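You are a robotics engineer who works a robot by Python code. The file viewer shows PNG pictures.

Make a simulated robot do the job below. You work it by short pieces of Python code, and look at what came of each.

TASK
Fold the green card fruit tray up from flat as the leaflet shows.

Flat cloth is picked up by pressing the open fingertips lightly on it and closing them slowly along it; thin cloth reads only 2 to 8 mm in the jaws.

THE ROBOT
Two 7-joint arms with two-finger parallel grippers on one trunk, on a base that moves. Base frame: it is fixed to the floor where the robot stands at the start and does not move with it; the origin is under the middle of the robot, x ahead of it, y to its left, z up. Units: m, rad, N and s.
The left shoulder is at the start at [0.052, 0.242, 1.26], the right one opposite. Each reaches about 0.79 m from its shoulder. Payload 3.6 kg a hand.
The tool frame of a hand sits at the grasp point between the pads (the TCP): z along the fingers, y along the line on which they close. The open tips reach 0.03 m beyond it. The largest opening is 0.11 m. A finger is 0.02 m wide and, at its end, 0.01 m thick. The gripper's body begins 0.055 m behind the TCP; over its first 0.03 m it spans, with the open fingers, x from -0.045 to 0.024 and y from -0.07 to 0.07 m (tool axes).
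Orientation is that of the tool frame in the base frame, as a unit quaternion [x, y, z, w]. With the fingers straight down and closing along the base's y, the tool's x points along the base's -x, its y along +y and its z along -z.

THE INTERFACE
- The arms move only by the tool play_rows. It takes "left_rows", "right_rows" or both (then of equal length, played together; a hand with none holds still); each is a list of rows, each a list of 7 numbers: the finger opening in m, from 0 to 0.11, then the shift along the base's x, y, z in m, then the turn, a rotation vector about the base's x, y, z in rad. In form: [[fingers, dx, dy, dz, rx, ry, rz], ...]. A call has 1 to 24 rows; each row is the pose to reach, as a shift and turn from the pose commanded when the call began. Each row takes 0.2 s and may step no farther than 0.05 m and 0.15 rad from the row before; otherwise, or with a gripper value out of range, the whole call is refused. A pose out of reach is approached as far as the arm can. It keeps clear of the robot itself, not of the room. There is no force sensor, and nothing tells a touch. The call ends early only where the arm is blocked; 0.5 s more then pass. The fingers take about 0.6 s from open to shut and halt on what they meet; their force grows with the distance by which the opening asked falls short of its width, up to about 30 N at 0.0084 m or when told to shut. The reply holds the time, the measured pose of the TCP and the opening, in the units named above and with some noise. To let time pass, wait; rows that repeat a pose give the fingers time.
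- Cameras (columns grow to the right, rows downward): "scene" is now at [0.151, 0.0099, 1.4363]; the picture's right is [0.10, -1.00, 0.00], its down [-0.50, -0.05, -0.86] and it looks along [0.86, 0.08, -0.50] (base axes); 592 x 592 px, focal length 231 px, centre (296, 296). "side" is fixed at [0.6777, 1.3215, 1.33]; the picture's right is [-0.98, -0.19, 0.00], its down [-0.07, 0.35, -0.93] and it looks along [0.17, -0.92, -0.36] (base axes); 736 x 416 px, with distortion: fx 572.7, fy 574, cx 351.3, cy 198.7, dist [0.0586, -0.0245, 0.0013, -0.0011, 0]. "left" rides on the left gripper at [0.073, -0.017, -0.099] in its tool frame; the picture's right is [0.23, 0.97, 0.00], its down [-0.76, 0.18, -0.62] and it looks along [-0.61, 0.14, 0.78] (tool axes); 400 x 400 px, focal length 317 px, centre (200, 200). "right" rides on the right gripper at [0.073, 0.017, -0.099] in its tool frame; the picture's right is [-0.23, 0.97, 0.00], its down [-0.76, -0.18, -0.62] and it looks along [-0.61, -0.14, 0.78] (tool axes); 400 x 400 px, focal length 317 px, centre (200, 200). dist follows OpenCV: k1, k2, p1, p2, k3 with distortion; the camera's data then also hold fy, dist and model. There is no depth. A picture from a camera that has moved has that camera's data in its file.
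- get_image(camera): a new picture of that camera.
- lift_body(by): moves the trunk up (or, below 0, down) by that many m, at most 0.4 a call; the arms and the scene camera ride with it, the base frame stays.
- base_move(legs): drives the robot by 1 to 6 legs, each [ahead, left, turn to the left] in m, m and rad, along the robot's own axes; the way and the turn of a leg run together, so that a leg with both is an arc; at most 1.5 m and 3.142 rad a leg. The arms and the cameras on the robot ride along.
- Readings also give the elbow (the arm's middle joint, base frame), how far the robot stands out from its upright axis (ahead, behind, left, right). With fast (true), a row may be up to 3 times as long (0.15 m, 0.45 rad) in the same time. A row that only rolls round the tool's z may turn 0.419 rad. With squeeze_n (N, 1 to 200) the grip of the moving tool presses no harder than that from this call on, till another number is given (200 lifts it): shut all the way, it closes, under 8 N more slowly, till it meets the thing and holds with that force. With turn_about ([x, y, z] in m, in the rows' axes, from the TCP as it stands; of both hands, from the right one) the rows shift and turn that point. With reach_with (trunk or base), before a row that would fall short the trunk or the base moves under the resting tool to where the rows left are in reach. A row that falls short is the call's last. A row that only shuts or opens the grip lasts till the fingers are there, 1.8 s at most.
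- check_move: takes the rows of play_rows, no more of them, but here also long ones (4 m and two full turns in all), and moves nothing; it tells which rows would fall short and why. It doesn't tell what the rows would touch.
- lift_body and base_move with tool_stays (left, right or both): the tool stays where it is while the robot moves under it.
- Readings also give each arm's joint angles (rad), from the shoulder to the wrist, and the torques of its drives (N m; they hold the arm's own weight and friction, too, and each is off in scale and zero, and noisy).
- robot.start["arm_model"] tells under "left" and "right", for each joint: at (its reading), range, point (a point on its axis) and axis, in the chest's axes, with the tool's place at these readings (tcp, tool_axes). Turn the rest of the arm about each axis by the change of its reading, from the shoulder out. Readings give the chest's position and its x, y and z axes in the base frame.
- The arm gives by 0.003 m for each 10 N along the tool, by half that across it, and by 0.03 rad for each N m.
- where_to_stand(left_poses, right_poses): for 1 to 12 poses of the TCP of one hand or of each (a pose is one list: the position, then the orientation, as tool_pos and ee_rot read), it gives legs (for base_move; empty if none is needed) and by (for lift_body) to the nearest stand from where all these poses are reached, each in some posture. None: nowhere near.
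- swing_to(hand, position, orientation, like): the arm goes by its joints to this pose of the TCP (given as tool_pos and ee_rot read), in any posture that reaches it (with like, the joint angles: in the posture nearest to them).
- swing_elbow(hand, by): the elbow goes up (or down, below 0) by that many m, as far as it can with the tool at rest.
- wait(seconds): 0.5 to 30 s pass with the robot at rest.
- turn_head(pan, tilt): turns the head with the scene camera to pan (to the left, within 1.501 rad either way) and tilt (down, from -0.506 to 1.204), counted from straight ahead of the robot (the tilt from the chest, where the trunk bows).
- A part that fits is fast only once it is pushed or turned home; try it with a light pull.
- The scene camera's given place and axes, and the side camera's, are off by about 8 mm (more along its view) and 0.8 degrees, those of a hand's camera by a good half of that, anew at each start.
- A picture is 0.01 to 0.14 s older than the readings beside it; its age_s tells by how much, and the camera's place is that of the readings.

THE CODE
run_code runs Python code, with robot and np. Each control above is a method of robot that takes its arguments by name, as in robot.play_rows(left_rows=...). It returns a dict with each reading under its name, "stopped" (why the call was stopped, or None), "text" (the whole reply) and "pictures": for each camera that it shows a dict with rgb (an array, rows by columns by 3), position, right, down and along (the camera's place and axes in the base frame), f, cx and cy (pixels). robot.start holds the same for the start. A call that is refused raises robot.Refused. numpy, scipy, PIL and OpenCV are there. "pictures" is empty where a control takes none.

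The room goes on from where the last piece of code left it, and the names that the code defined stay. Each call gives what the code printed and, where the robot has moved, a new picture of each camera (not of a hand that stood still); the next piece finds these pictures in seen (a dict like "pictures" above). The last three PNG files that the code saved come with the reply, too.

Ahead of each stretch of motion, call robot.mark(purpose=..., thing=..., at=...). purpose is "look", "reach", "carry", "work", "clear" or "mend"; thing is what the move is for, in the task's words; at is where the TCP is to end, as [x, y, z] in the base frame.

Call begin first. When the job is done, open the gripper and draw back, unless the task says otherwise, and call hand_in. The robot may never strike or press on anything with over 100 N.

Request:
begin()

```text
The code runs in /workdir/runs/start0.
time: 0.0
left_tool_pos: [0.4871, 0.269, 1.0723]
left_ee_rot: [-0.024, 1.0, 0.0, 0.0]
left_finger_gap: 0.1098
left_joint angles: [1.398, 0.852, -1.203, 1.723, 2.201, -2.197, 1.651]
left_joint torques: [14.39, 1.75, 6.96, 1.06, 0.0, 0.0, 0.04]
left_elbow: [0.2711, 0.4596, 1.2134]
right_tool_pos: [0.5461, -0.0049, 1.1273]
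right_ee_rot: [-0.024, 1.0, -0.001, 0.0]
right_finger_gap: 0.1099
right_joint angles: [1.871, 0.045, -1.752, 1.035, -1.892, 1.859, -2.813]
right_joint torques: [19.86, 2.13, 7.56, -1.02, 0.03, 0.18, -0.05]
right_elbow: [0.3596, -0.2288, 1.3199]
trunk travel left (down, up): [-0.375, 0.388]
robot x, y, heading: [0.0003, 0.0026, -0.0]
stands out: [0.601, 0.326, 0.533, 0.301]
chest position: [0.0323, -0.0002, 1.2628]
chest axes: [[0.996, 0.0, -0.0892], [0.0, 1.0, -0.0001], [0.0892, 0.0001, 0.996]]
head pan, tilt: [0.098, 0.527]
at 0 s; pictures: scene, right, left, side
```

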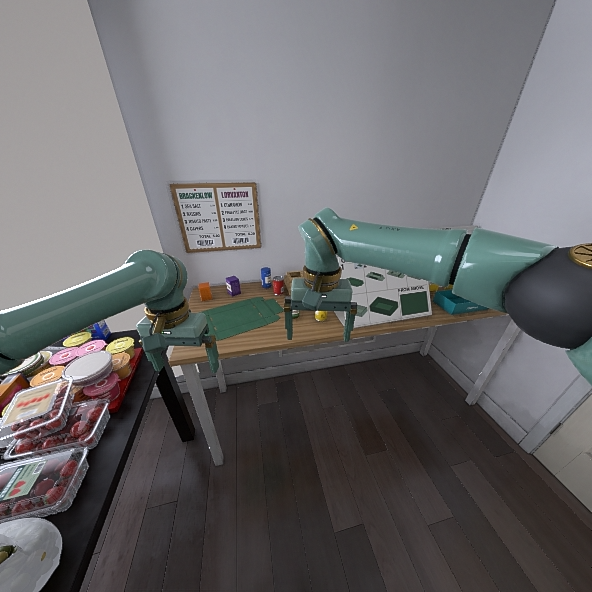

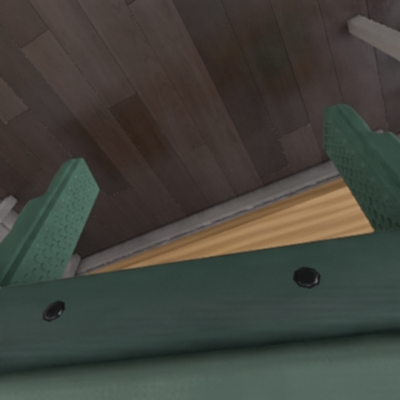

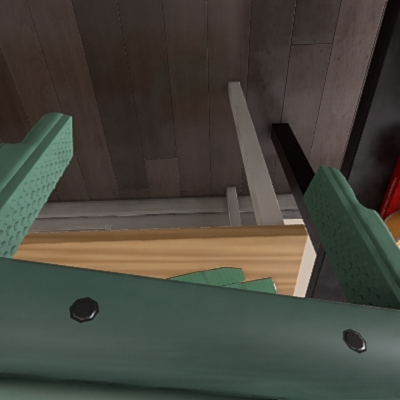

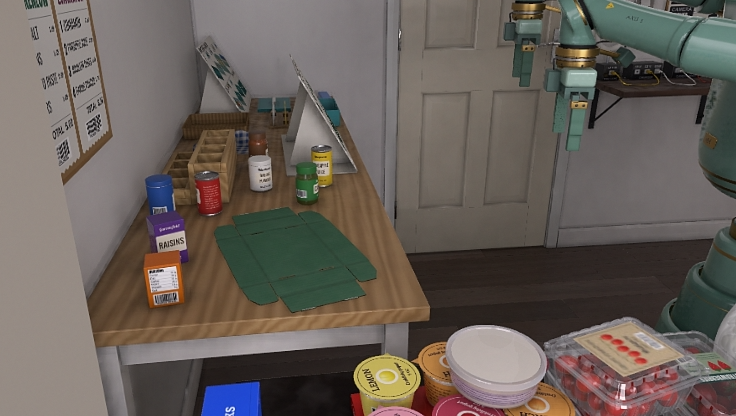

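```python
from PIL import Image
import cv2, os, json
print(robot.start.keys())
S=robot.start['pictures']
for k,v in S.items():
    print(k,{kk:(vv if kk!='rgb' else vv.shape) for kk,vv in v.items()})
def crop(rgb,box,scale,name):
    im=Image.fromarray(rgb).crop(box)
    im=im.resize((int(im.width*scale),int(im.height*scale)),Image.LANCZOS)
    im.save(name)
crop(S['scene']['rgb'],(170,240,510,370),4,'a.png')
crop(S['side']['rgb'],(180,170,420,330),5,'b.png')
print(json.dumps(robot.start['arm_model'],default=str)[:4000])
print(dir(robot))
```

```text
dict_keys(['stopped', 'text', 'time', 'left_tool_pos', 'left_ee_rot', 'left_finger_gap', 'left_joint angles', 'left_joint torques', 'left_elbow', 'right_tool_pos', 'right_ee_rot', 'right_finger_gap', 'right_joint angles', 'right_joint torques', 'right_elbow', 'trunk travel left (down, up)', 'robot x, y, heading', 'stands out', 'chest position', 'chest axes', 'head pan, tilt', 'pictures', 'arm_model'])
scene {'position': array([0.151 , 0.0099, 1.4363]), 'right': array([ 9.750e-02, -9.952e-01,  1.000e-04]), 'down': array([-0.5006, -0.0491, -0.8643]), 'along': array([ 0.8602,  0.0842, -0.503 ]), 'f': 231.4, 'cx': 296.0, 'cy': 296.0, 'age_s': 0.016, 'rgb': (592, 592, 3)}
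right {'position': array([0.4735, 0.0063, 1.2237]), 'right': array([ 1.801e-01,  9.837e-01, -2.000e-04]), 'down': array([ 0.7698, -0.1408,  0.6226]), 'along': array([ 0.6123, -0.1123, -0.7826]), 'f': 317.2, 'cx': 200.0, 'cy': 200.0, 'age_s': 0.027, 'rgb': (400, 400, 3)}
left {'position': array([0.414 , 0.2488, 1.1709]), 'right': array([-0.2767,  0.9609,  0.0019]), 'down': array([0.7516, 0.2152, 0.6235]), 'along': array([ 0.5987,  0.1739, -0.7818]), 'f': 317.2, 'cx': 200.0, 'cy': 200.0, 'age_s': 0.049, 'rgb': (400, 400, 3)}
side {'position': array([0.6777, 1.3215, 1.33  ]), 'right': array([-0.9826, -0.186 ,  0.    ]), 'down': array([-0.0664,  0.3508, -0.9341]), 'along': array([ 0.1737, -0.9178, -0.357 ]), 'f': 572.7, 'cx': 351.3, 'cy': 198.7, 'fy': 574.0, 'dist': array([ 0.0586, -0.0245,  0.0013, -0.0011,  0.    ]), 'model': 'radial', 'age_s': 0.032, 'rgb': (416, 736, 3)}
{"left": {"at": [1.39853, 0.85172, -1.2034, 1.72299, 2.19999, -2.19772, 1.65038], "range": [[-1.15192, 2.96706], [-0.40143, 2.56563], [-2.56563, 2.56563], [0.03491, 2.51327], [-2.86234, 2.86234], [-2.86234, 2.86234], [-3.00197, 3.00197]], "point": [[0.0193, 0.1735, 0.0002], [0.0193, 0.2415, 0.0003], [0.08, 0.312, -0.0103], [0.2437, 0.4584, -0.028], [0.3253, 0.4108, -0.0073], [0.4518, 0.2695, 0.0413], [0.4567, 0.2695, -0.0135]], "axis": [[0.0, -1.0, -0.0001], [0.1708, -0.0001, 0.9853], [-0.649, -0.7525, 0.1124], [0.1069, -0.2365, -0.9657], [-0.6461, 0.7217, -0.2482], [-0.9067, 0.0261, 0.421], [-0.0892, -0.0002, 0.996]], "slides": [false, false, false, false, false, false, false], "tcp": [0.4688, 0.2695, -0.148], "tool_axes": [[-0.9948, -0.0494, -0.0891], [-0.0492, 0.9988, -0.0042], [0.0892, 0.0002, -0.996]]}, "right": {"at": [1.87117, 0.04555, -1.75231, 1.03568, -1.89141, 1.85825, -2.81399], "range": [[-1.15192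, 2.96706], [-0.40143, 2.56563], [-2.56563, 2.56563], [0.03491, 2.51327], [-2.86234, 2.86234], [-2.86234, 2.86234], [-3.00197, 3.00197]], "point": [[0.0193, -0.1739, 0.0002], [0.0193, -0.2419, 0.0002], [0.1086, -0.2462, 0.0279], [0.3198, -0.2275, 0.0879], [0.3947, -0.1675, 0.099], [0.5062, -0.0065, 0.1018], [0.5111, -0.0065, 0.047]], "axis": [[0.0, -1.0, -0.0001], [0.2964, 0.0001, -0.9551], [0.9541, -0.0456, 0.2961], [-0.2836, 0.1802, 0.9419], [0.5693, 0.822, 0.0142], [-0.2719, 0.8059, -0.5258], [0.0895, 0.001, -0.996]], "slides": [false, false, false, false, false, false, false], "tcp": [0.5232, -0.0063, -0.0874], "tool_axes": [[-0.9948, -0.0483, -0.0894], [-0.0482, 0.9988, -0.0034], [0.0895, 0.001, -0.996]]}}
['Refused', '__class__', '__delattr__', '__dict__', '__dir__', '__doc__', '__eq__', '__firstlineno__', '__format__', '__ge__', '__getattr__', '__getattribute__', '__getstate__', '__gt__', '__hash__', '__init__', '__init_subclass__', '__le__', '__lt__', '__module__', '__ne__', '__new__', '__reduce__', '__reduce_ex__', '__repr__', '__setattr__', '__sizeof__', '__static_attributes__', '__str__', '__subclasshook__', '__weakref__', '_answer', '_n', 'start']
at 0 s; pictures: a.png, b.png
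```

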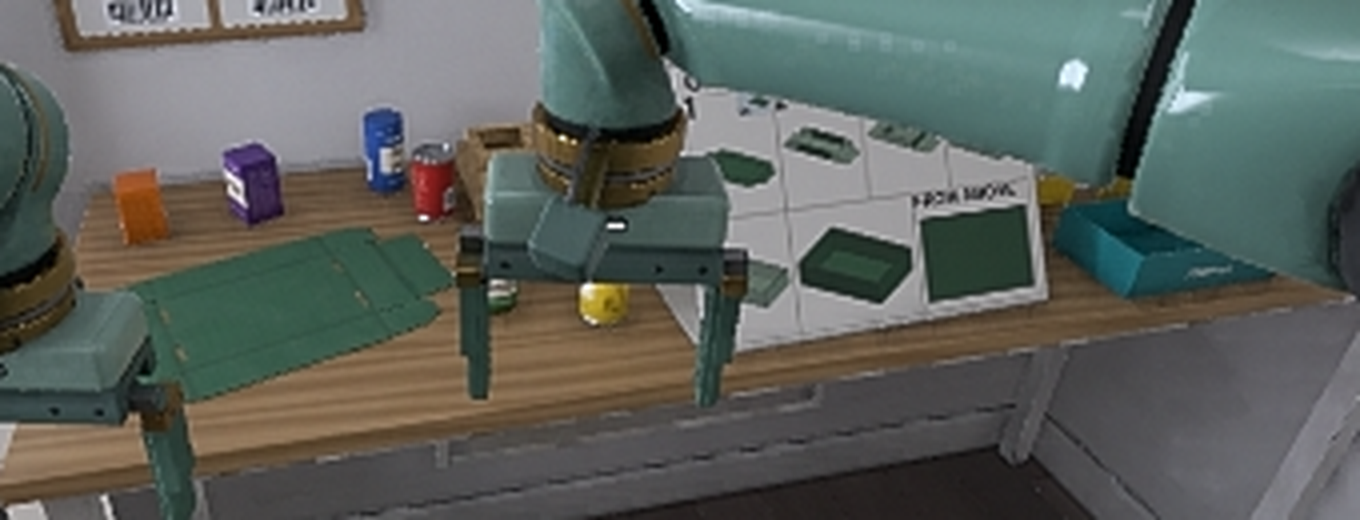

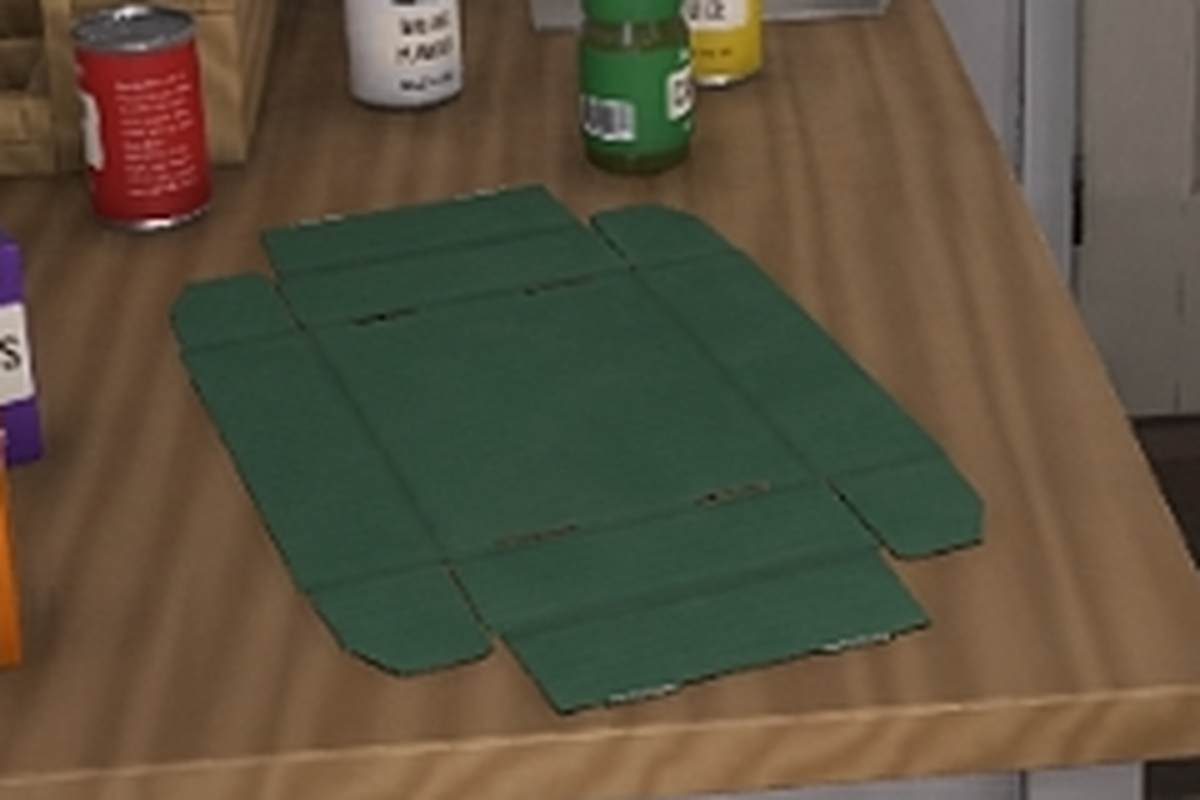

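```python
def ray(c,u,v):
    if 'dist' in c and c.get('dist') is not None:
        K=np.array([[c['f'],0,c['cx']],[0,c.get('fy',c['f']),c['cy']],[0,0,1]])
        x,y=cv2.undistortPoints(np.array([[[u,v]]],float),K,np.array(c['dist'],float))[0,0]
    else:
        x=(u-c['cx'])/c['f']; y=(v-c['cy'])/c['f']
    d=np.array(c['along'])+x*np.array(c['right'])+y*np.array(c['down'])
    return np.array(c['position'],float), d/np.linalg.norm(d)
def onz(c,u,v,z):
    p,d=ray(c,u,v); return p+d*(z-p[2])/d[2]
def proj(c,P):
    P=np.atleast_2d(np.array(P,float))-np.array(c['position'])
    X=np.stack([P@np.array(c['right']),P@np.array(c['down']),P@np.array(c['along'])],1)
    x=X[:,0]/X[:,2]; y=X[:,1]/X[:,2]
    if 'dist' in c and c.get('dist') is not None:
        k1,k2,p1,p2,k3=c['dist']; r2=x*x+y*y; q=1+k1*r2+k2*r2**2+k3*r2**3
        x,y=x*q+2*p1*x*y+p2*(r2+2*x*x), y*q+p1*(r2+2*y*y)+2*p2*x*y
    return np.stack([c['cx']+c['f']*x,c['cy']+c.get('fy',c['f'])*y],1)
def tri(*obs):
    A=np.zeros((3,3)); b=np.zeros(3); rs=[]
    for c,u,v in obs:
        p,d=ray(c,u,v); M=np.eye(3)-np.outer(d,d); A+=M; b+=M@p; rs.append((p,M))
    X=np.linalg.solve(A,b)
    return X,[float(np.linalg.norm(M@(X-p))) for p,M in rs]
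np.set_printoptions(precision=4,suppress=True,linewidth=160)
sc=S['scene']; sd=S['side']
def A(x,y): return (sc,170+x/4,240+y/4)
def B(x,y): return (sd,180+x/5,170+y/5)
print(tri(A(368,228),B(262,235)))   # hmm ear?
print('end far',tri(A(416,235),B(262,235)))
print('end near',tri(A(455,281),B(542,185)))
print('wall crease near left',tri(A(196,399),B(955,455)))
print('slot',tri(A(182,354),B(735,492)), tri(A(165,320),B(535,536)), tri(A(362,296),B(560,285)), tri(A(337,268),B(385,317)))
crop(sc['rgb'],(195,280,300,350),12,'a.png')
crop(sc['rgb'],(320,250,450,340),10,'b.png')
```

```text
(array([1.1268, 0.2743, 0.8578]), [0.006554178419279484, 0.0065541784192792345])
end far (array([1.1511, 0.2196, 0.8347]), [0.0051122461754108586, 0.005112246175411045])
end near (array([1.0423, 0.1534, 0.8407]), [0.004978969389116016, 0.004978969389116011])
wall crease near left (array([0.8163, 0.3756, 0.8374]), [0.004479774569678931, 0.004479774569678962])
slot (array([0.8889, 0.4193, 0.8354]), [0.006806466365378745, 0.006806466365378917]) (array([0.9501, 0.4638, 0.8337]), [0.008441271495238668, 0.008441271495238644]) (array([1.0044, 0.255 , 0.8383]), [0.004630127837579619, 0.004630127837579774]) (array([1.065 , 0.2995, 0.8366]), [0.006491268970173769, 0.006491268970173757])
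at 0 s; pictures: a.png, b.png
```

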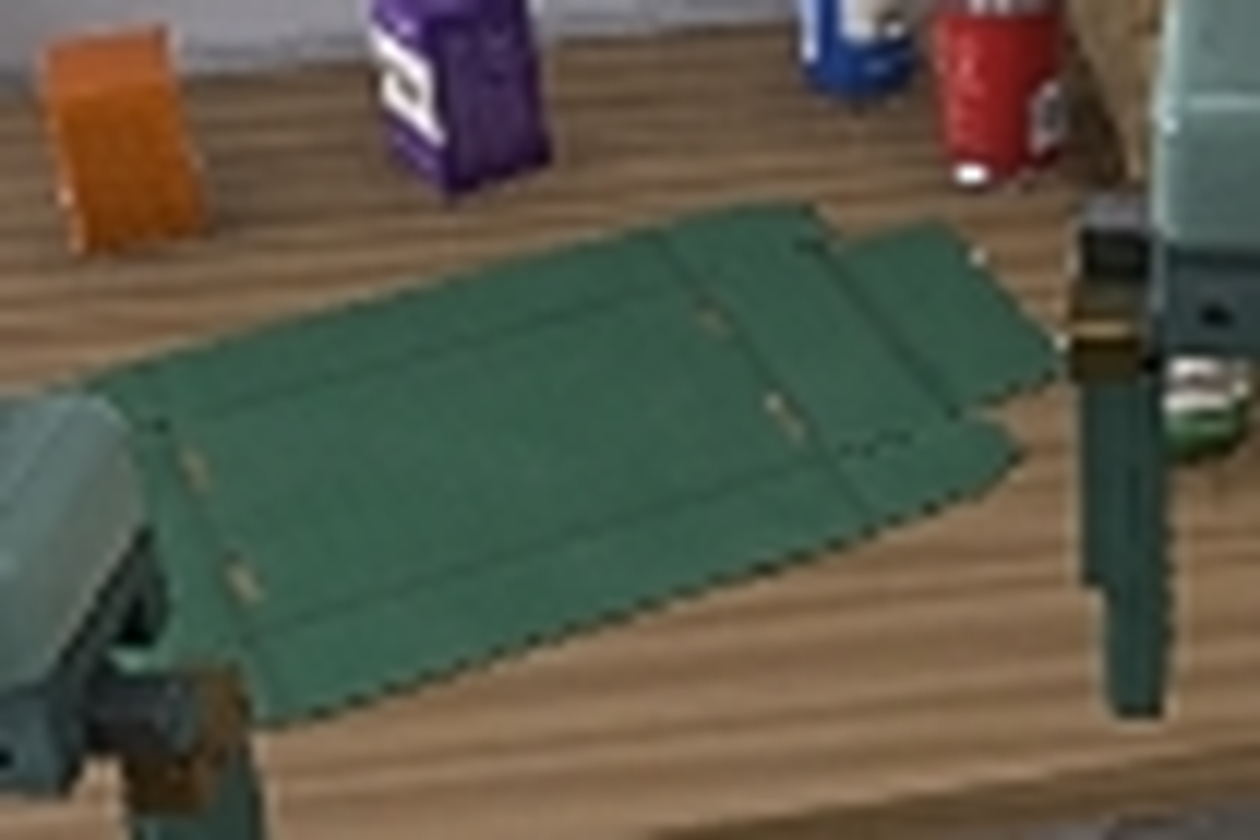

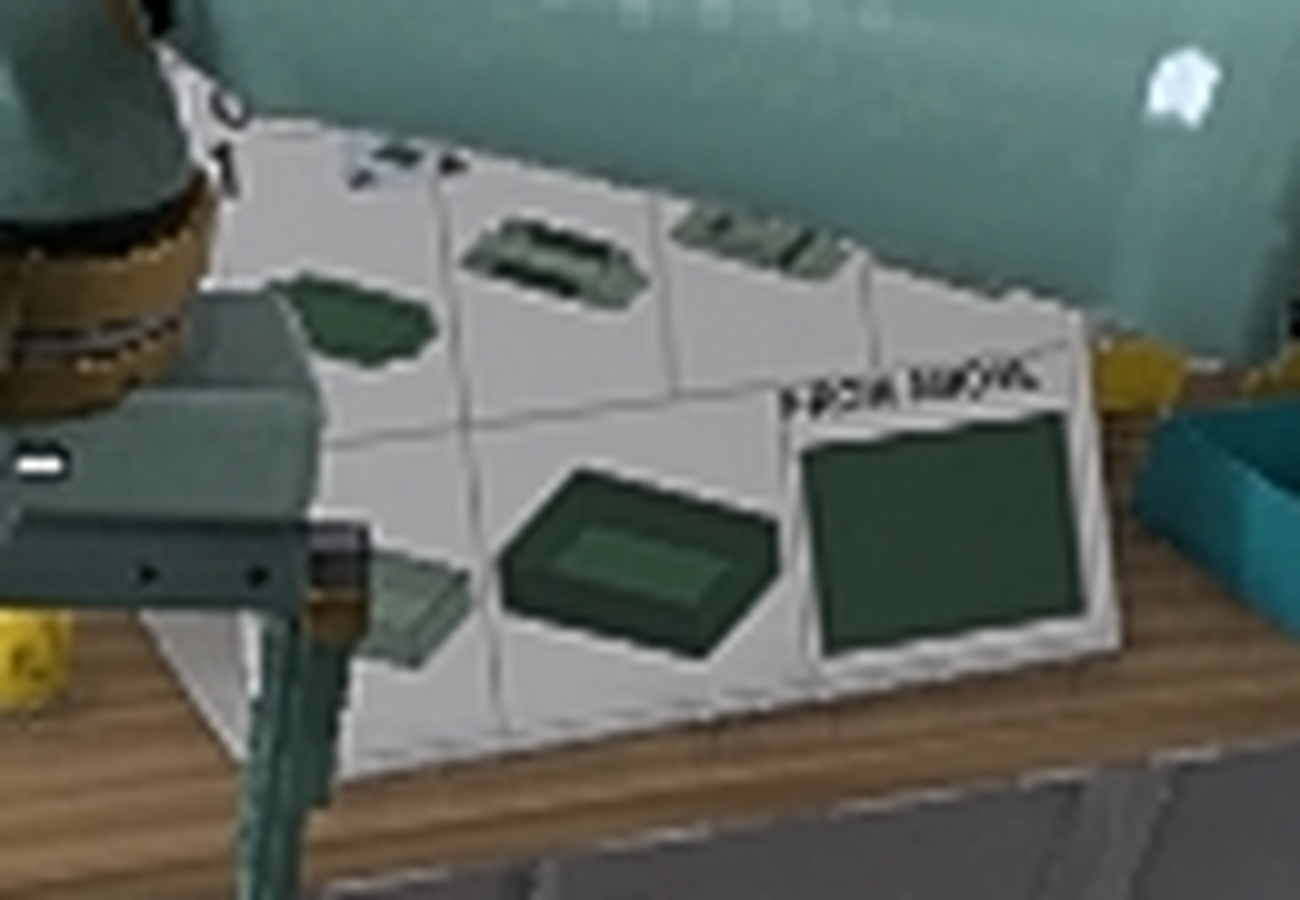

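```python
ZT=0.835
def ortho(c,x0,x1,y0,y1,z,res=0.001):
    # top view: up = +x, left = +y
    xs=np.arange(x1,x0,-res); ys=np.arange(y1,y0,-res)
    X,Y=np.meshgrid(xs,ys,indexing='ij')
    P=np.stack([X.ravel(),Y.ravel(),np.full(X.size,z)],1)
    uv=proj(c,P).astype(np.float32)
    dep=(P-np.array(c['position']))@np.array(c['along'])
    uv[dep<0.01]=-100
    im=cv2.remap(c['rgb'],uv[:,0].reshape(X.shape),uv[:,1].reshape(X.shape),cv2.INTER_CUBIC)
    return im
def grid(im,x0,x1,y0,y1,res,step=0.1):
    im=im.copy()
    for x in np.arange(np.ceil(x0/step)*step,x1,step):
        r=int((x1-x)/res); cv2.line(im,(0,r),(im.shape[1],r),(255,255,0),1); cv2.putText(im,'%.2f'%x,(2,r-2),0,0.45,(255,255,255),1)
    for y in np.arange(np.ceil(y0/step)*step,y1,step):
        r=int((y1-y)/res); cv2.line(im,(r,0),(r,im.shape[0]),(255,255,0),1); cv2.putText(im,'%.2f'%y,(r+2,12),0,0.45,(255,255,255),1)
    return im
b=(0.2,1.5,-1.0,1.0)
Image.fromarray(grid(ortho(sc,*b,ZT,0.0015),*b,0.0015)).save('a.png')
b=(0.6,1.4,0.0,0.8)
Image.fromarray(grid(ortho(sd,*b,ZT,0.0008),*b,0.0008)).save('b.png')
b=(-0.3,1.5,-1.0,1.0)
Image.fromarray(grid(ortho(sc,*b,0,0.002),*b,0.002)).save('c.png')
```

```text
at 0 s; pictures: a.png, b.png, c.png
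```

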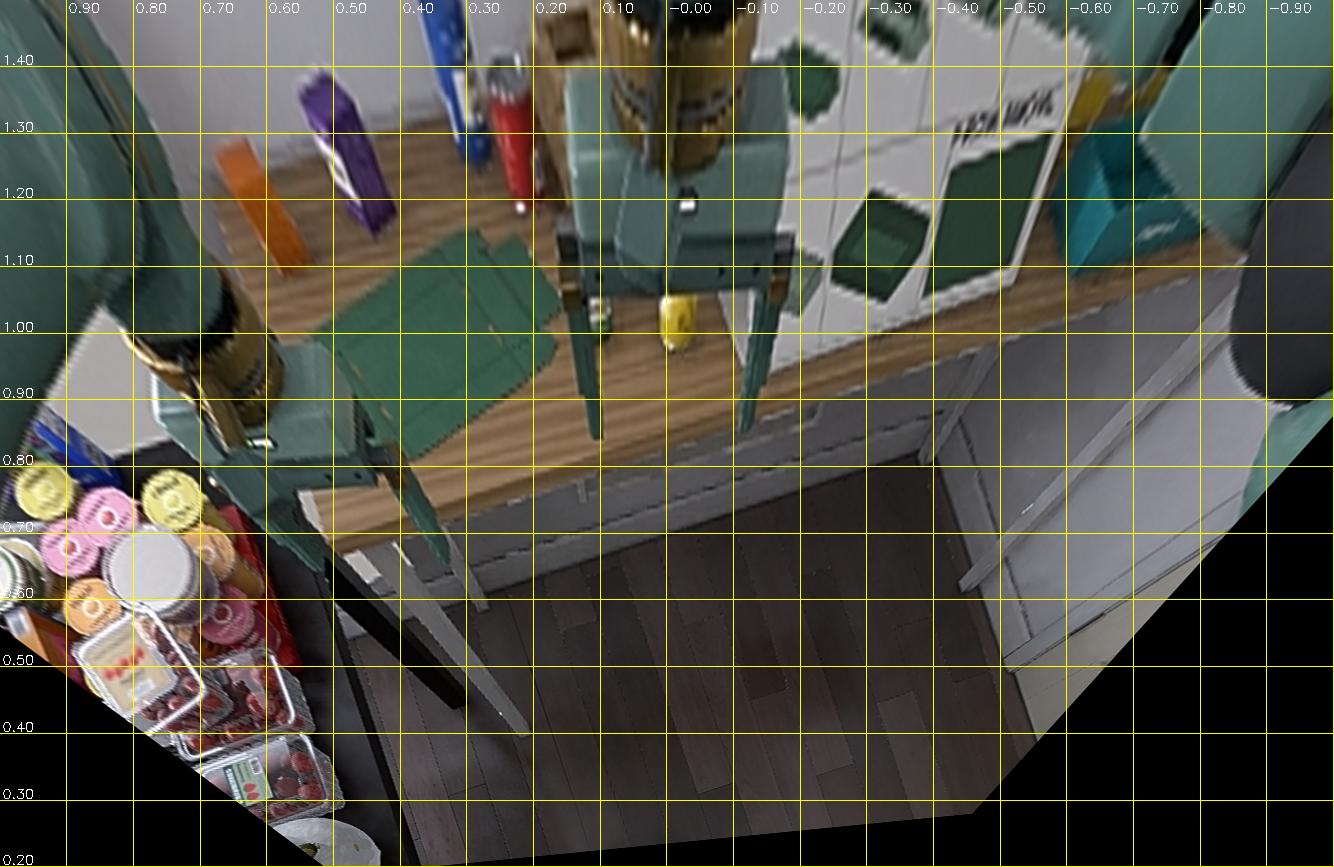

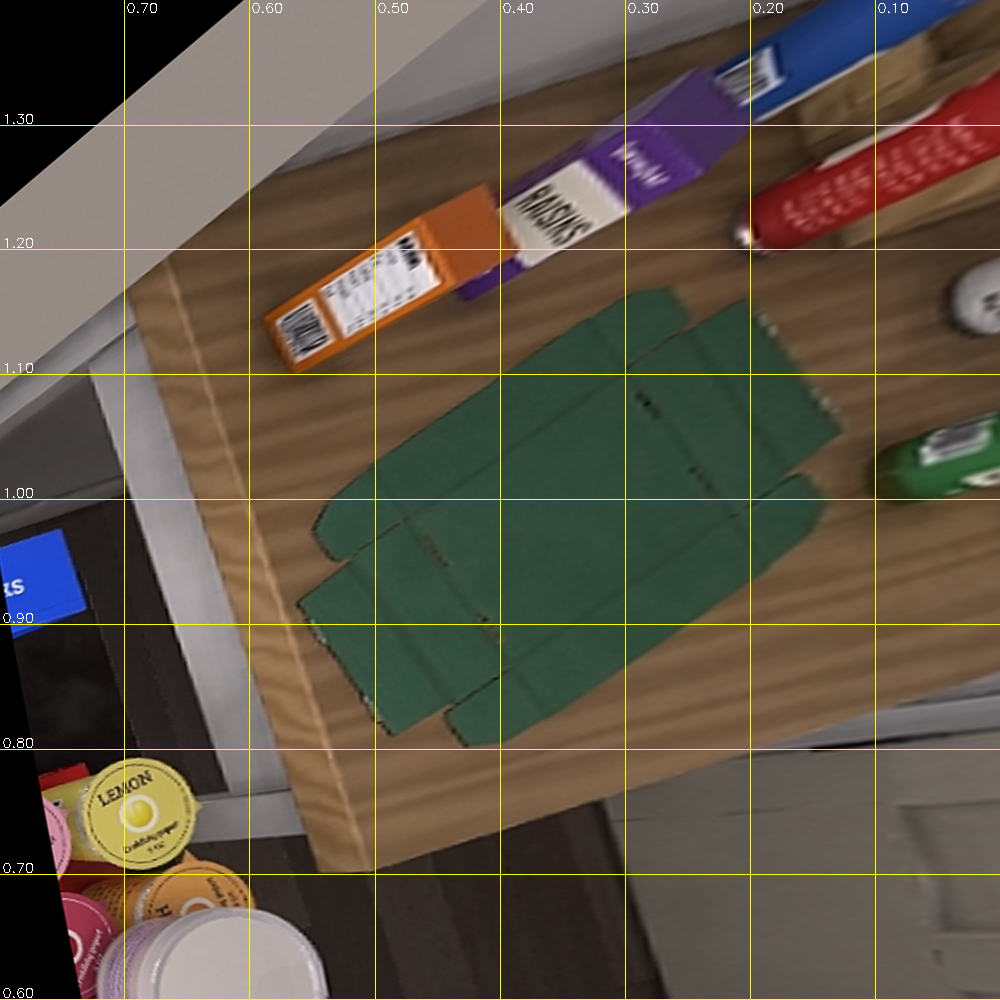

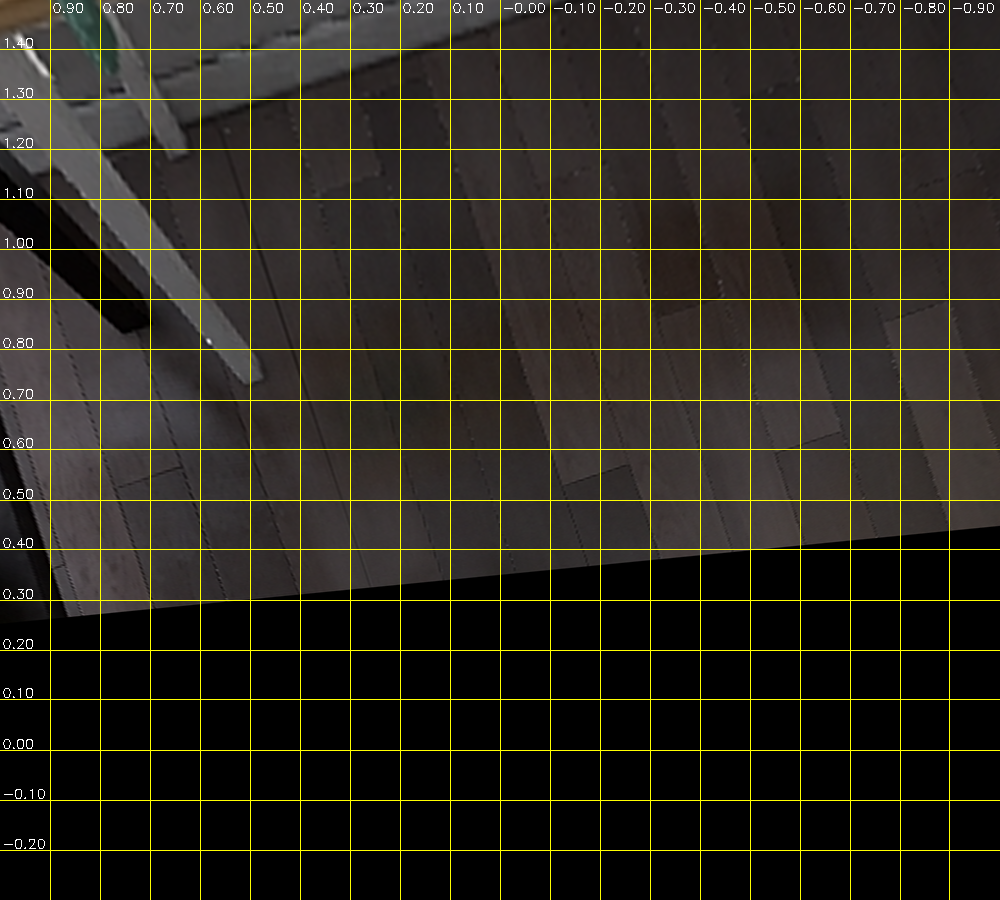

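```python
def avg(cam,n=6):
    ims=[]
    for i in range(n):
        r=robot.get_image(camera=cam); c=r['pictures'][cam]; ims.append(c['rgb'].astype(float))
    c=dict(c); c['rgb']=np.clip(np.mean(ims,0)+0.5,0,255).astype(np.uint8); return c
sd0=avg('side',8); sc0=avg('scene',6)
def cropg(rgb,box,scale,name,gain=1.0,gam=1.0):
    a=(np.clip((rgb/255.)*gain,0,1)**gam*255).astype(np.uint8)
    im=Image.fromarray(a).crop(box)
    im=im.resize((int(im.width*scale),int(im.height*scale)),Image.BICUBIC); im.save(name)
cropg(sd0['rgb'],(205,198,385,320),8,'a.png',2.0)
b=(0.78,1.2,0.1,0.6)
im=ortho(sd0,*b,ZT,0.0004)
Image.fromarray(np.clip(im*2.0,0,255).astype(np.uint8)).save('b.png')
im=ortho(sc0,*b,ZT,0.0004)
Image.fromarray(np.clip(im*1.7,0,255).astype(np.uint8)).save('c.png')
```

```text
at 0 s; pictures: a.png, b.png, c.png
```

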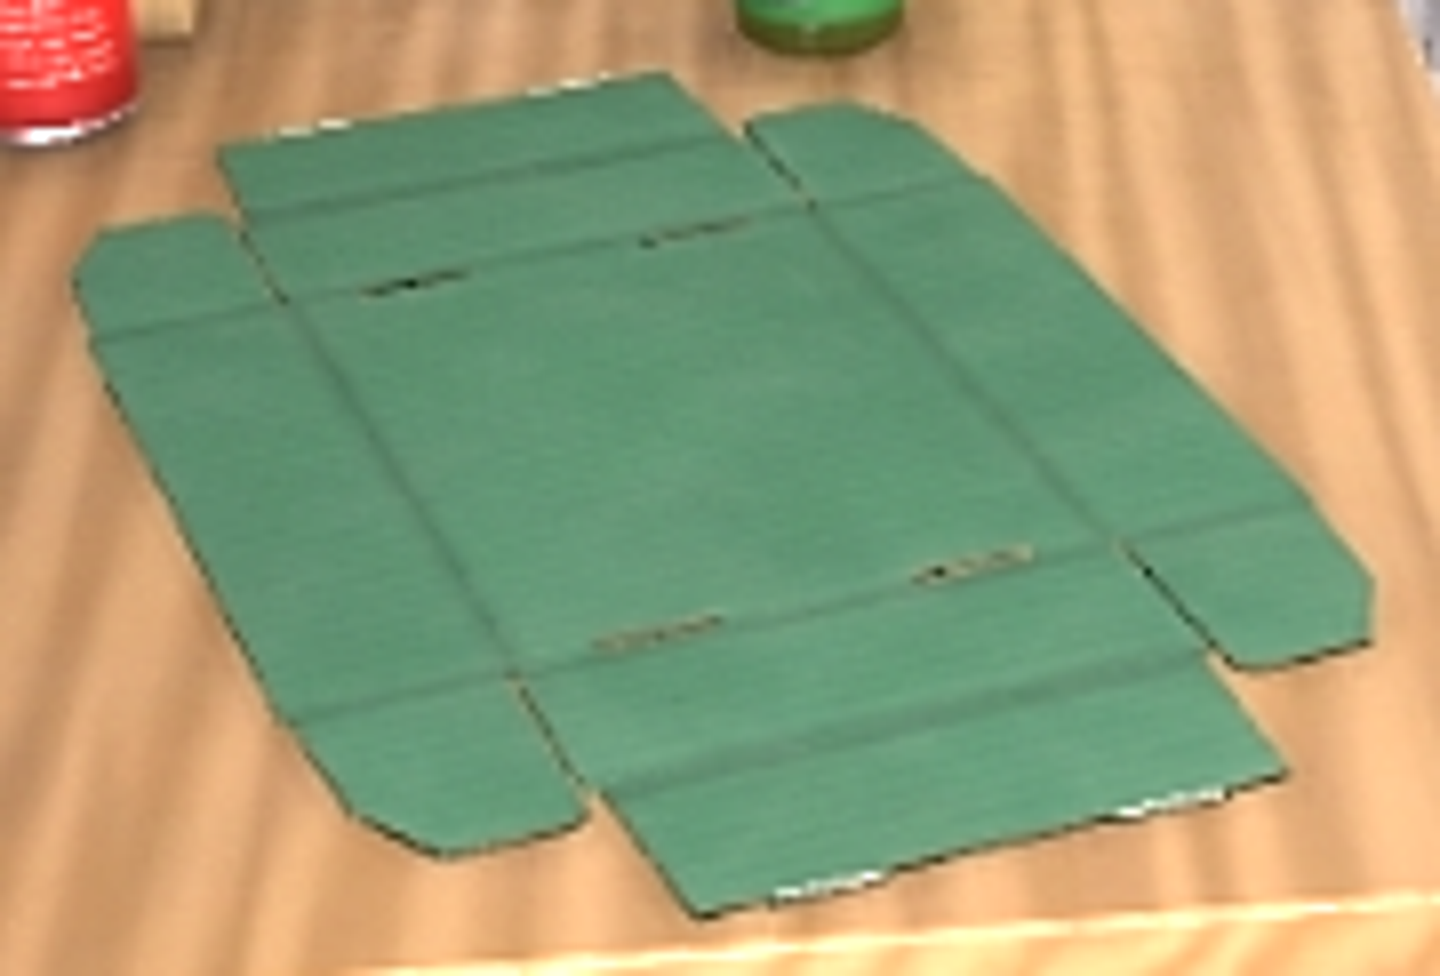

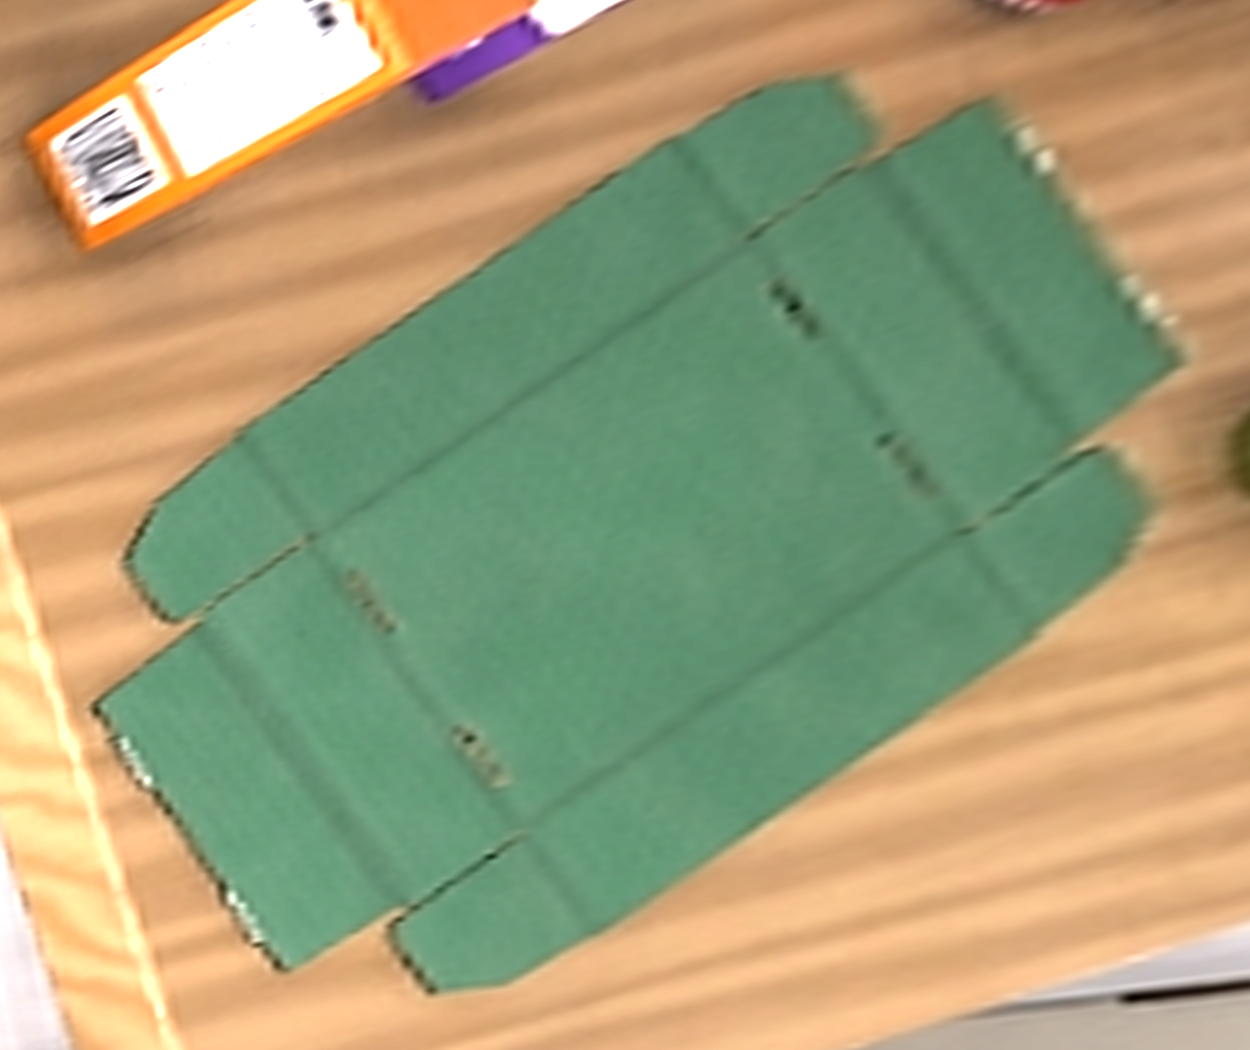

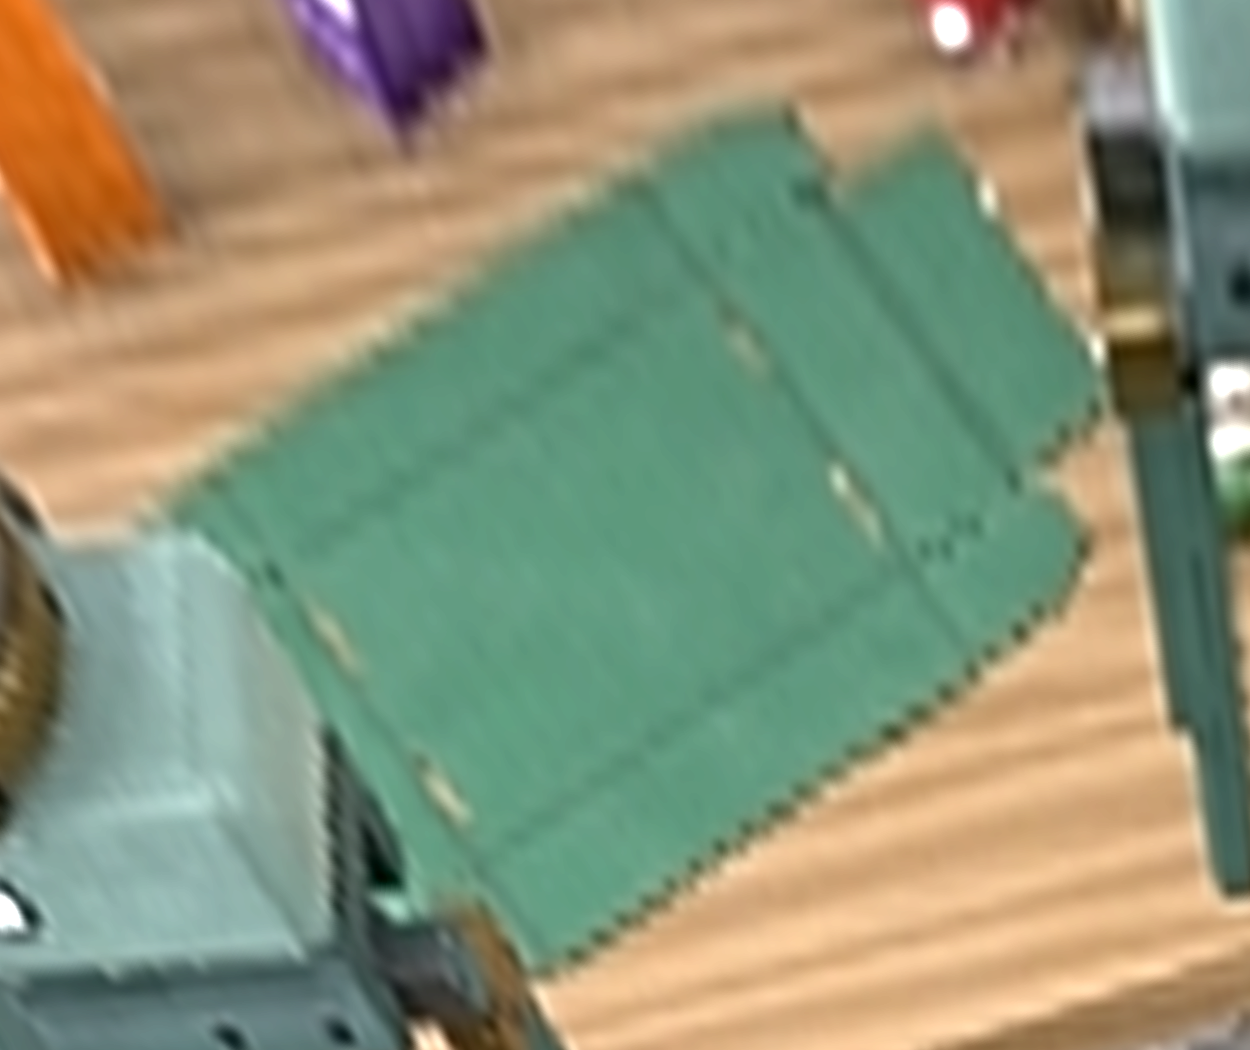

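```python
print('leaflet FL bottom',onz(sd,357,170,ZT),'BL',onz(sd,287,176,ZT))
p,d=ray(sd,291,55)
for y in (-0.04,-0.08,-0.12): print('leaflet top',p+d*(y-p[1])/d[1])
for nm,(u,v),(ut,vt) in [('green',(308,200),(307,165)),('yellow',(322,183),(321,148)),('white',(261,188),(260,158)),('red',(210,211),(207,175)),('blue',(163,215),(159,179)),('raisin',(172,262),(167,218)),('orange',(166,303),(162,258))]:
    P=onz(sd,u,v,ZT); p,d=ray(sd,ut,vt); Q=p+d*(P[1]-p[1])/d[1]; print(nm,P,Q)
for uv in [(700,165),(712,240),(688,280),(660,320)]:
    p,d=ray(sd,*uv); print('trunk',p+d*(0.0-p[1])/d[1])
cropg(S['left']['rgb'],(0,90,130,280),5,'a.png',1.6)
cropg(S['right']['rgb'],(280,90,400,250),6,'b.png',1.6)
cropg(sd0['rgb'],(480,0,736,170),5,'c.png',1.5)
print(robot.start['text'][:200])
```

```text
leaflet FL bottom [ 0.9445 -0.1736  0.835 ] BL [ 1.1208 -0.0871  0.835 ]
leaflet top [ 1.0827 -0.04    1.1588]
leaflet top [ 1.0946 -0.08    1.1538]
leaflet top [ 1.1065 -0.12    1.1488]
green [1.0193 0.0769 0.835 ] [1.0192 0.0769 0.923 ]
yellow [ 1.0149 -0.0493  0.835 ] [ 1.0157 -0.0493  0.9292]
white [1.1581 0.0168 0.835 ] [1.156  0.0168 0.9144]
red [1.2211 0.1858 0.835 ] [1.2201 0.1858 0.9215]
blue [1.314  0.2271 0.835 ] [1.3127 0.2271 0.9201]
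raisin [1.1863 0.4357 0.835 ] [1.1856 0.4357 0.924 ]
orange [1.1272 0.5721 0.835 ] [1.1242 0.5721 0.9168]
trunk [0.1598 0.     0.949 ]
trunk [0.1019 0.     0.7762]
trunk [ 0.131  -0.      0.6715]
trunk [0.171  0.     0.5585]
time: 0.0
left_tool_pos: [0.4871, 0.269, 1.0723]
left_ee_rot: [-0.024, 1.0, 0.0, 0.0]
left_finger_gap: 0.1098
left_joint angles: [1.398, 0.852, -1.203, 1.723, 2.201, -2.197, 1.651]
left_joint torques:
at 0 s; pictures: a.png, b.png, c.png
```

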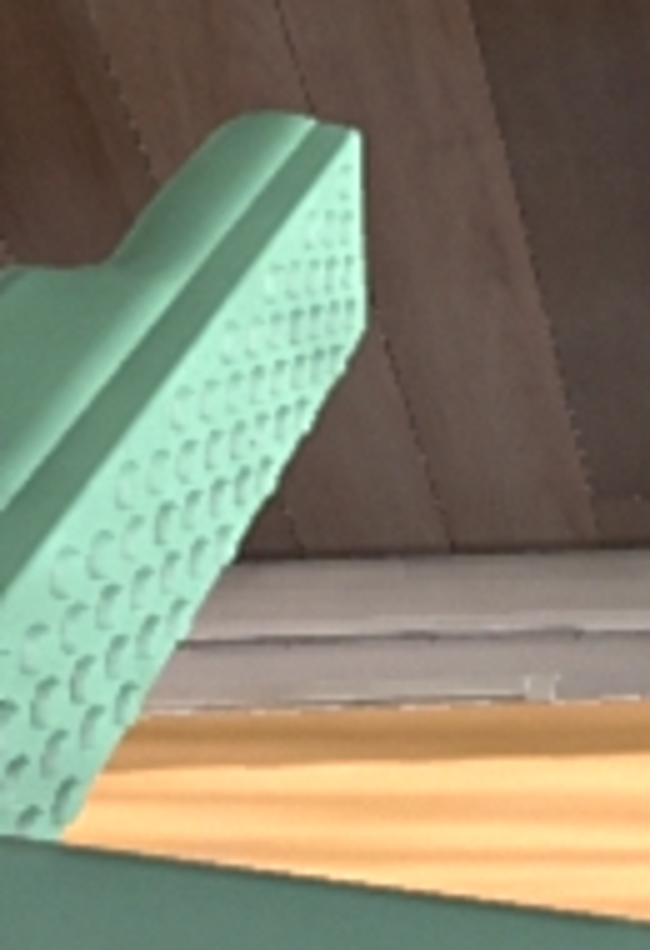

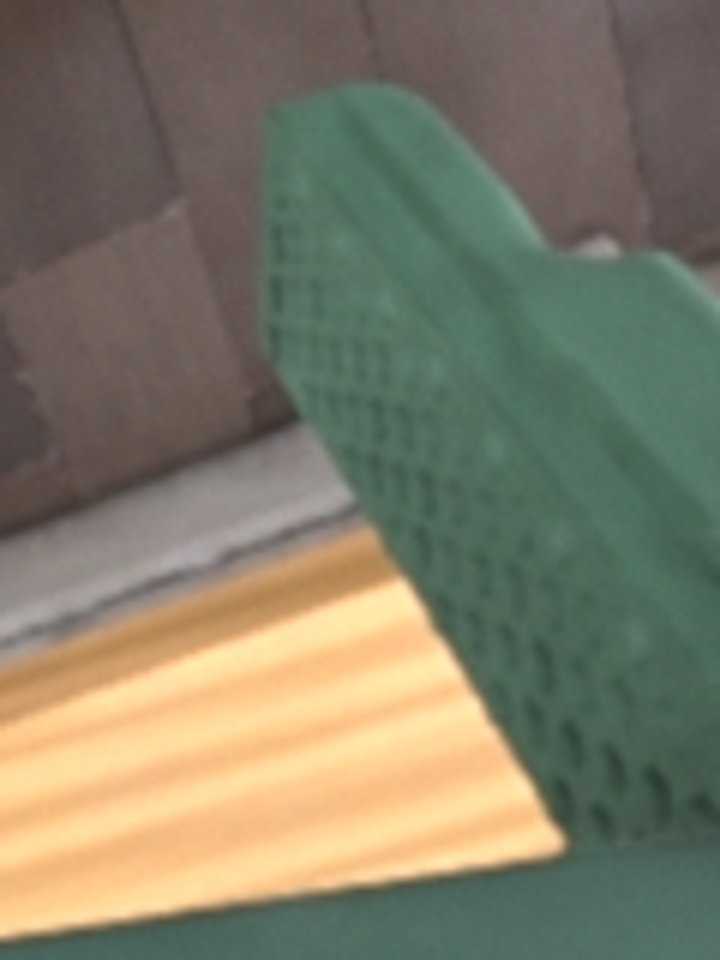

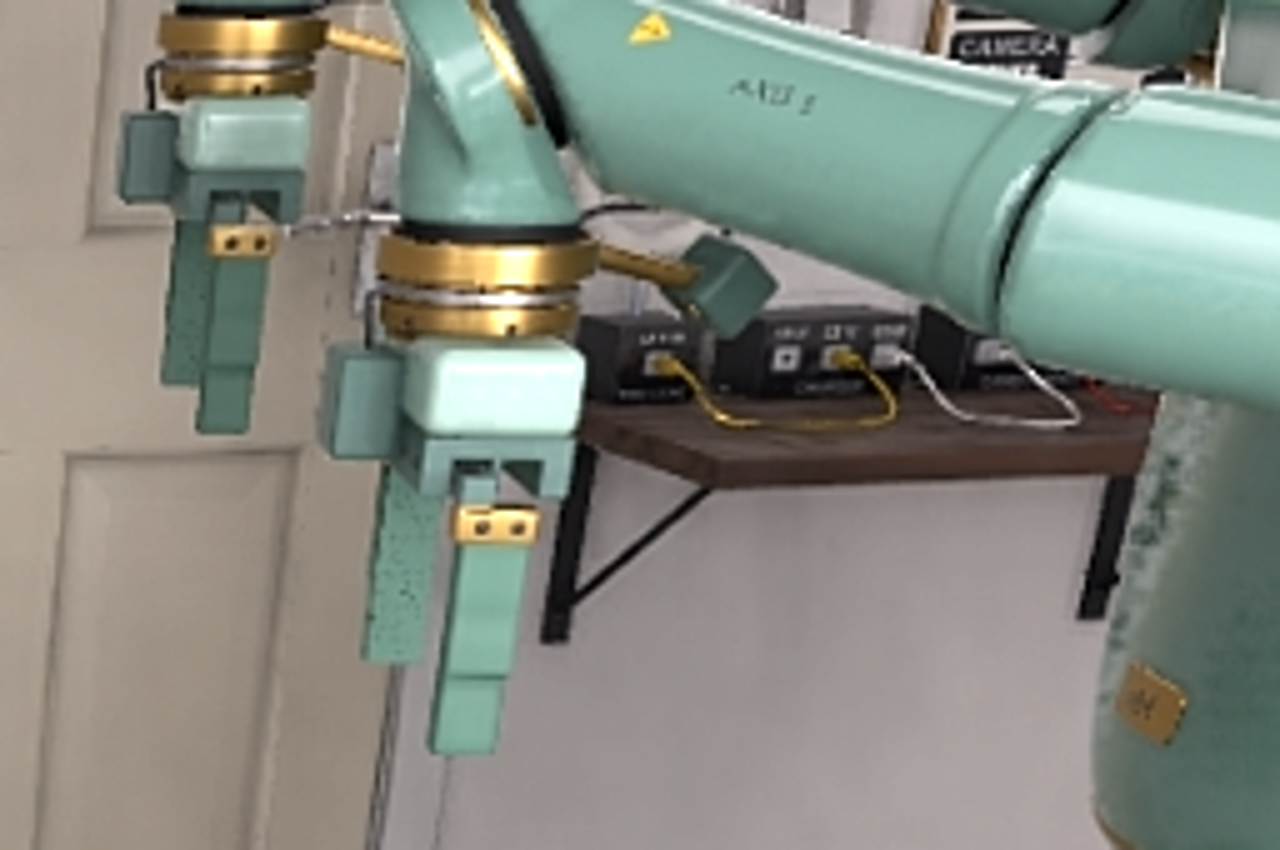

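```python
from scipy.spatial.transform import Rotation as Rot
AM=robot.start['arm_model']
def fk(hand,q):
    m=AM[hand]; R=np.eye(3); t=np.zeros(3); pts=[]; axs=[]
    for i in range(7):
        p=R@np.array(m['point'][i])+t; a=R@np.array(m['axis'][i]); a=a/np.linalg.norm(a)
        pts.append(p); axs.append(a)
        Ri=Rot.from_rotvec(a*(q[i]-m['at'][i])).as_matrix()
        R=Ri@R; t=Ri@(t-p)+p
    return R@np.array(m['tcp'])+t, R@np.array(m['tool_axes']).T, np.array(pts), np.array(axs)
def ik(hand,P,Rt,q0,it=60):
    q=np.array(q0,float); rg=np.array(AM[hand]['range'])
    for k in range(it):
        p,R,pts,axs=fk(hand,q)
        e=np.r_[P-p,0.3*Rot.from_matrix(Rt@R.T).as_rotvec()]
        if np.linalg.norm(e)<2e-4: break
        J=np.r_[np.cross(axs,p-pts).T,0.3*axs.T]
        W=np.diag(np.clip(np.minimum(q-rg[:,0],rg[:,1]-q)/0.4,0.05,1))
        dq=W@J.T@np.linalg.solve(J@W@J.T+1e-4*np.eye(6),e)
        q=np.clip(q+dq*min(1,0.25/np.abs(dq).max()),rg[:,0]+0.02,rg[:,1]-0.02)
    return q,np.linalg.norm(e)
def Rz(a): return Rot.from_rotvec([0,0,a]).as_matrix()
RD=np.array([[-1,0,0],[0,1,0],[0,0,-1.]])
CP0=np.array(robot.start['chest position']); CA0=np.array(robot.start['chest axes']).T
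def chest(base,dz=0): return np.array([base[0],base[1],dz])+Rz(base[2])@CP0, Rz(base[2])@CA0
def track(hand,base,poses,q0,dz=0,verbose=True):
    cp,ca=chest(base,dz) if len(base)==3 else base
    q=np.array(q0); out=[]
    for P,Rt in poses:
        p0,R0,_,_=fk(hand,q); P1=ca.T@(P-cp); R1=ca.T@Rt; rv=Rot.from_matrix(R1@R0.T).as_rotvec()
        for s in np.linspace(0,1,12)[1:]:
            q,e=ik(hand,p0+(P1-p0)*s,Rot.from_rotvec(rv*s).as_matrix()@R0,q)
        el=cp+ca@fk(hand,q)[2][3]
        if verbose: print(hand,np.round(q,2),'err %.4f'%e,'elbow',np.round(el,2))
        out.append((q.copy(),e))
    return out
C0=np.array([0.982,0.347,ZT]); H0=0.60
def bx(v,u,z,C=C0,H=H0): return C+Rz(H)@np.array([v,u,z])
def ori(yaw,tv=0,tu=0,H=H0): # yaw about z, then tilt about v (tv) and u (tu)
    return Rz(H)@Rot.from_rotvec([tv,tu,0]).as_matrix()@Rz(yaw)@RD
for base in [(0.56,0.10,0.55),(0.55,0.14,0.45)]:
    print(base)
    track('left',base,[(bx(0,0.07,0.03),ori(0,-0.5)),(bx(0,0.07,0.03),ori(-1.57,-0.5)),(bx(-0.07,0.03,0.03),ori(-1.57)),(bx(0.07,0.03,0.03),ori(-1.57)),(bx(0,0.16,0.03),ori(0))],AM['left']['at'])
    track('right',base,[(bx(0,-0.07,0.03),ori(0,0.5)),(bx(0,-0.07,0.03),ori(1.57,0.5)),(bx(-0.07,-0.03,0.03),ori(1.57)),(bx(0.07,-0.03,0.03),ori(1.57)),(bx(0,-0.16,0.03),ori(0))],AM['right']['at'])
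```

```text
(0.56, 0.1, 0.55)
left [ 0.83  0.4  -1.03  1.41  1.57 -1.42  1.18] err 0.0000 elbow [0.61 0.53 1.05]
left [ 0.83  0.4  -1.02  1.41  1.57 -1.42 -0.39] err 0.0001 elbow [0.61 0.53 1.05]
left [ 0.98  0.21 -1.35  1.51  1.53 -1.92  0.32] err 0.0000 elbow [0.67 0.49 1.07]
left [ 1.16 -0.09 -1.21  0.64  1.46 -1.67 -0.32] err 0.0001 elbow [0.74 0.43 1.12]
left [ 0.96  0.47 -1.18  1.47  1.55 -1.86  1.53] err 0.0000 elbow [0.61 0.55 1.08]
right [ 1.17  0.5  -1.54  1.34 -1.84  1.09 -2.78] err 0.0000 elbow [ 1.01 -0.05  1.13]
right [ 1.43  0.5  -1.98  1.47 -1.57  0.7  -2.98] err 0.3395 elbow [ 1.03 -0.04  1.18]
right [ 1.82 -0.05 -2.53  1.61 -1.57  0.69 -2.98] err 0.1402 elbow [0.98 0.11 1.29]
right [ 1.54 -0.01 -2.21  0.92 -1.57  1.11 -2.98] err 0.3574 elbow [0.98 0.1  1.21]
right [ 1.66  0.37 -2.3   1.4  -1.69  0.99 -2.48] err 0.0000 elbow [ 1.03 -0.    1.24]
(0.55, 0.14, 0.45)
left [ 0.79  0.47 -1.04  1.54  1.5  -1.37  1.33] err 0.0000 elbow [0.62 0.57 1.05]
left [ 0.82  0.49 -1.08  1.54  1.51 -1.34 -0.23] err 0.0001 elbow [0.62 0.58 1.06]
left [ 1.    0.24 -1.4   1.57  1.54 -1.9   0.47] err 0.0000 elbow [0.69 0.53 1.07]
left [ 1.13  0.02 -1.25  0.85  1.51 -1.72 -0.11] err 0.0000 elbow [0.75 0.48 1.11]
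left [ 0.97  0.55 -1.25  1.6   1.56 -1.82  1.7 ] err 0.0000 elbow [0.63 0.6  1.09]
right [ 1.19  0.46 -1.57  1.3  -1.8   1.13 -2.91] err 0.0000 elbow [ 0.99 -0.04  1.13]
right [ 1.39  0.48 -1.92  1.44 -1.57  0.79 -2.98] err 0.3861 elbow [ 1.   -0.04  1.18]
right [ 1.83 -0.06 -2.55  1.64 -1.58  0.66 -2.98] err 0.1551 elbow [0.96 0.11 1.29]
right [ 1.54 -0.04 -2.22  0.94 -1.57  1.1  -2.98] err 0.3746 elbow [0.96 0.11 1.21]
right [ 1.65  0.34 -2.3   1.36 -1.66  1.   -2.6 ] err 0.0000 elbow [1.01 0.   1.24]
at 0 s; pictures: none, as the robot has not moved
```

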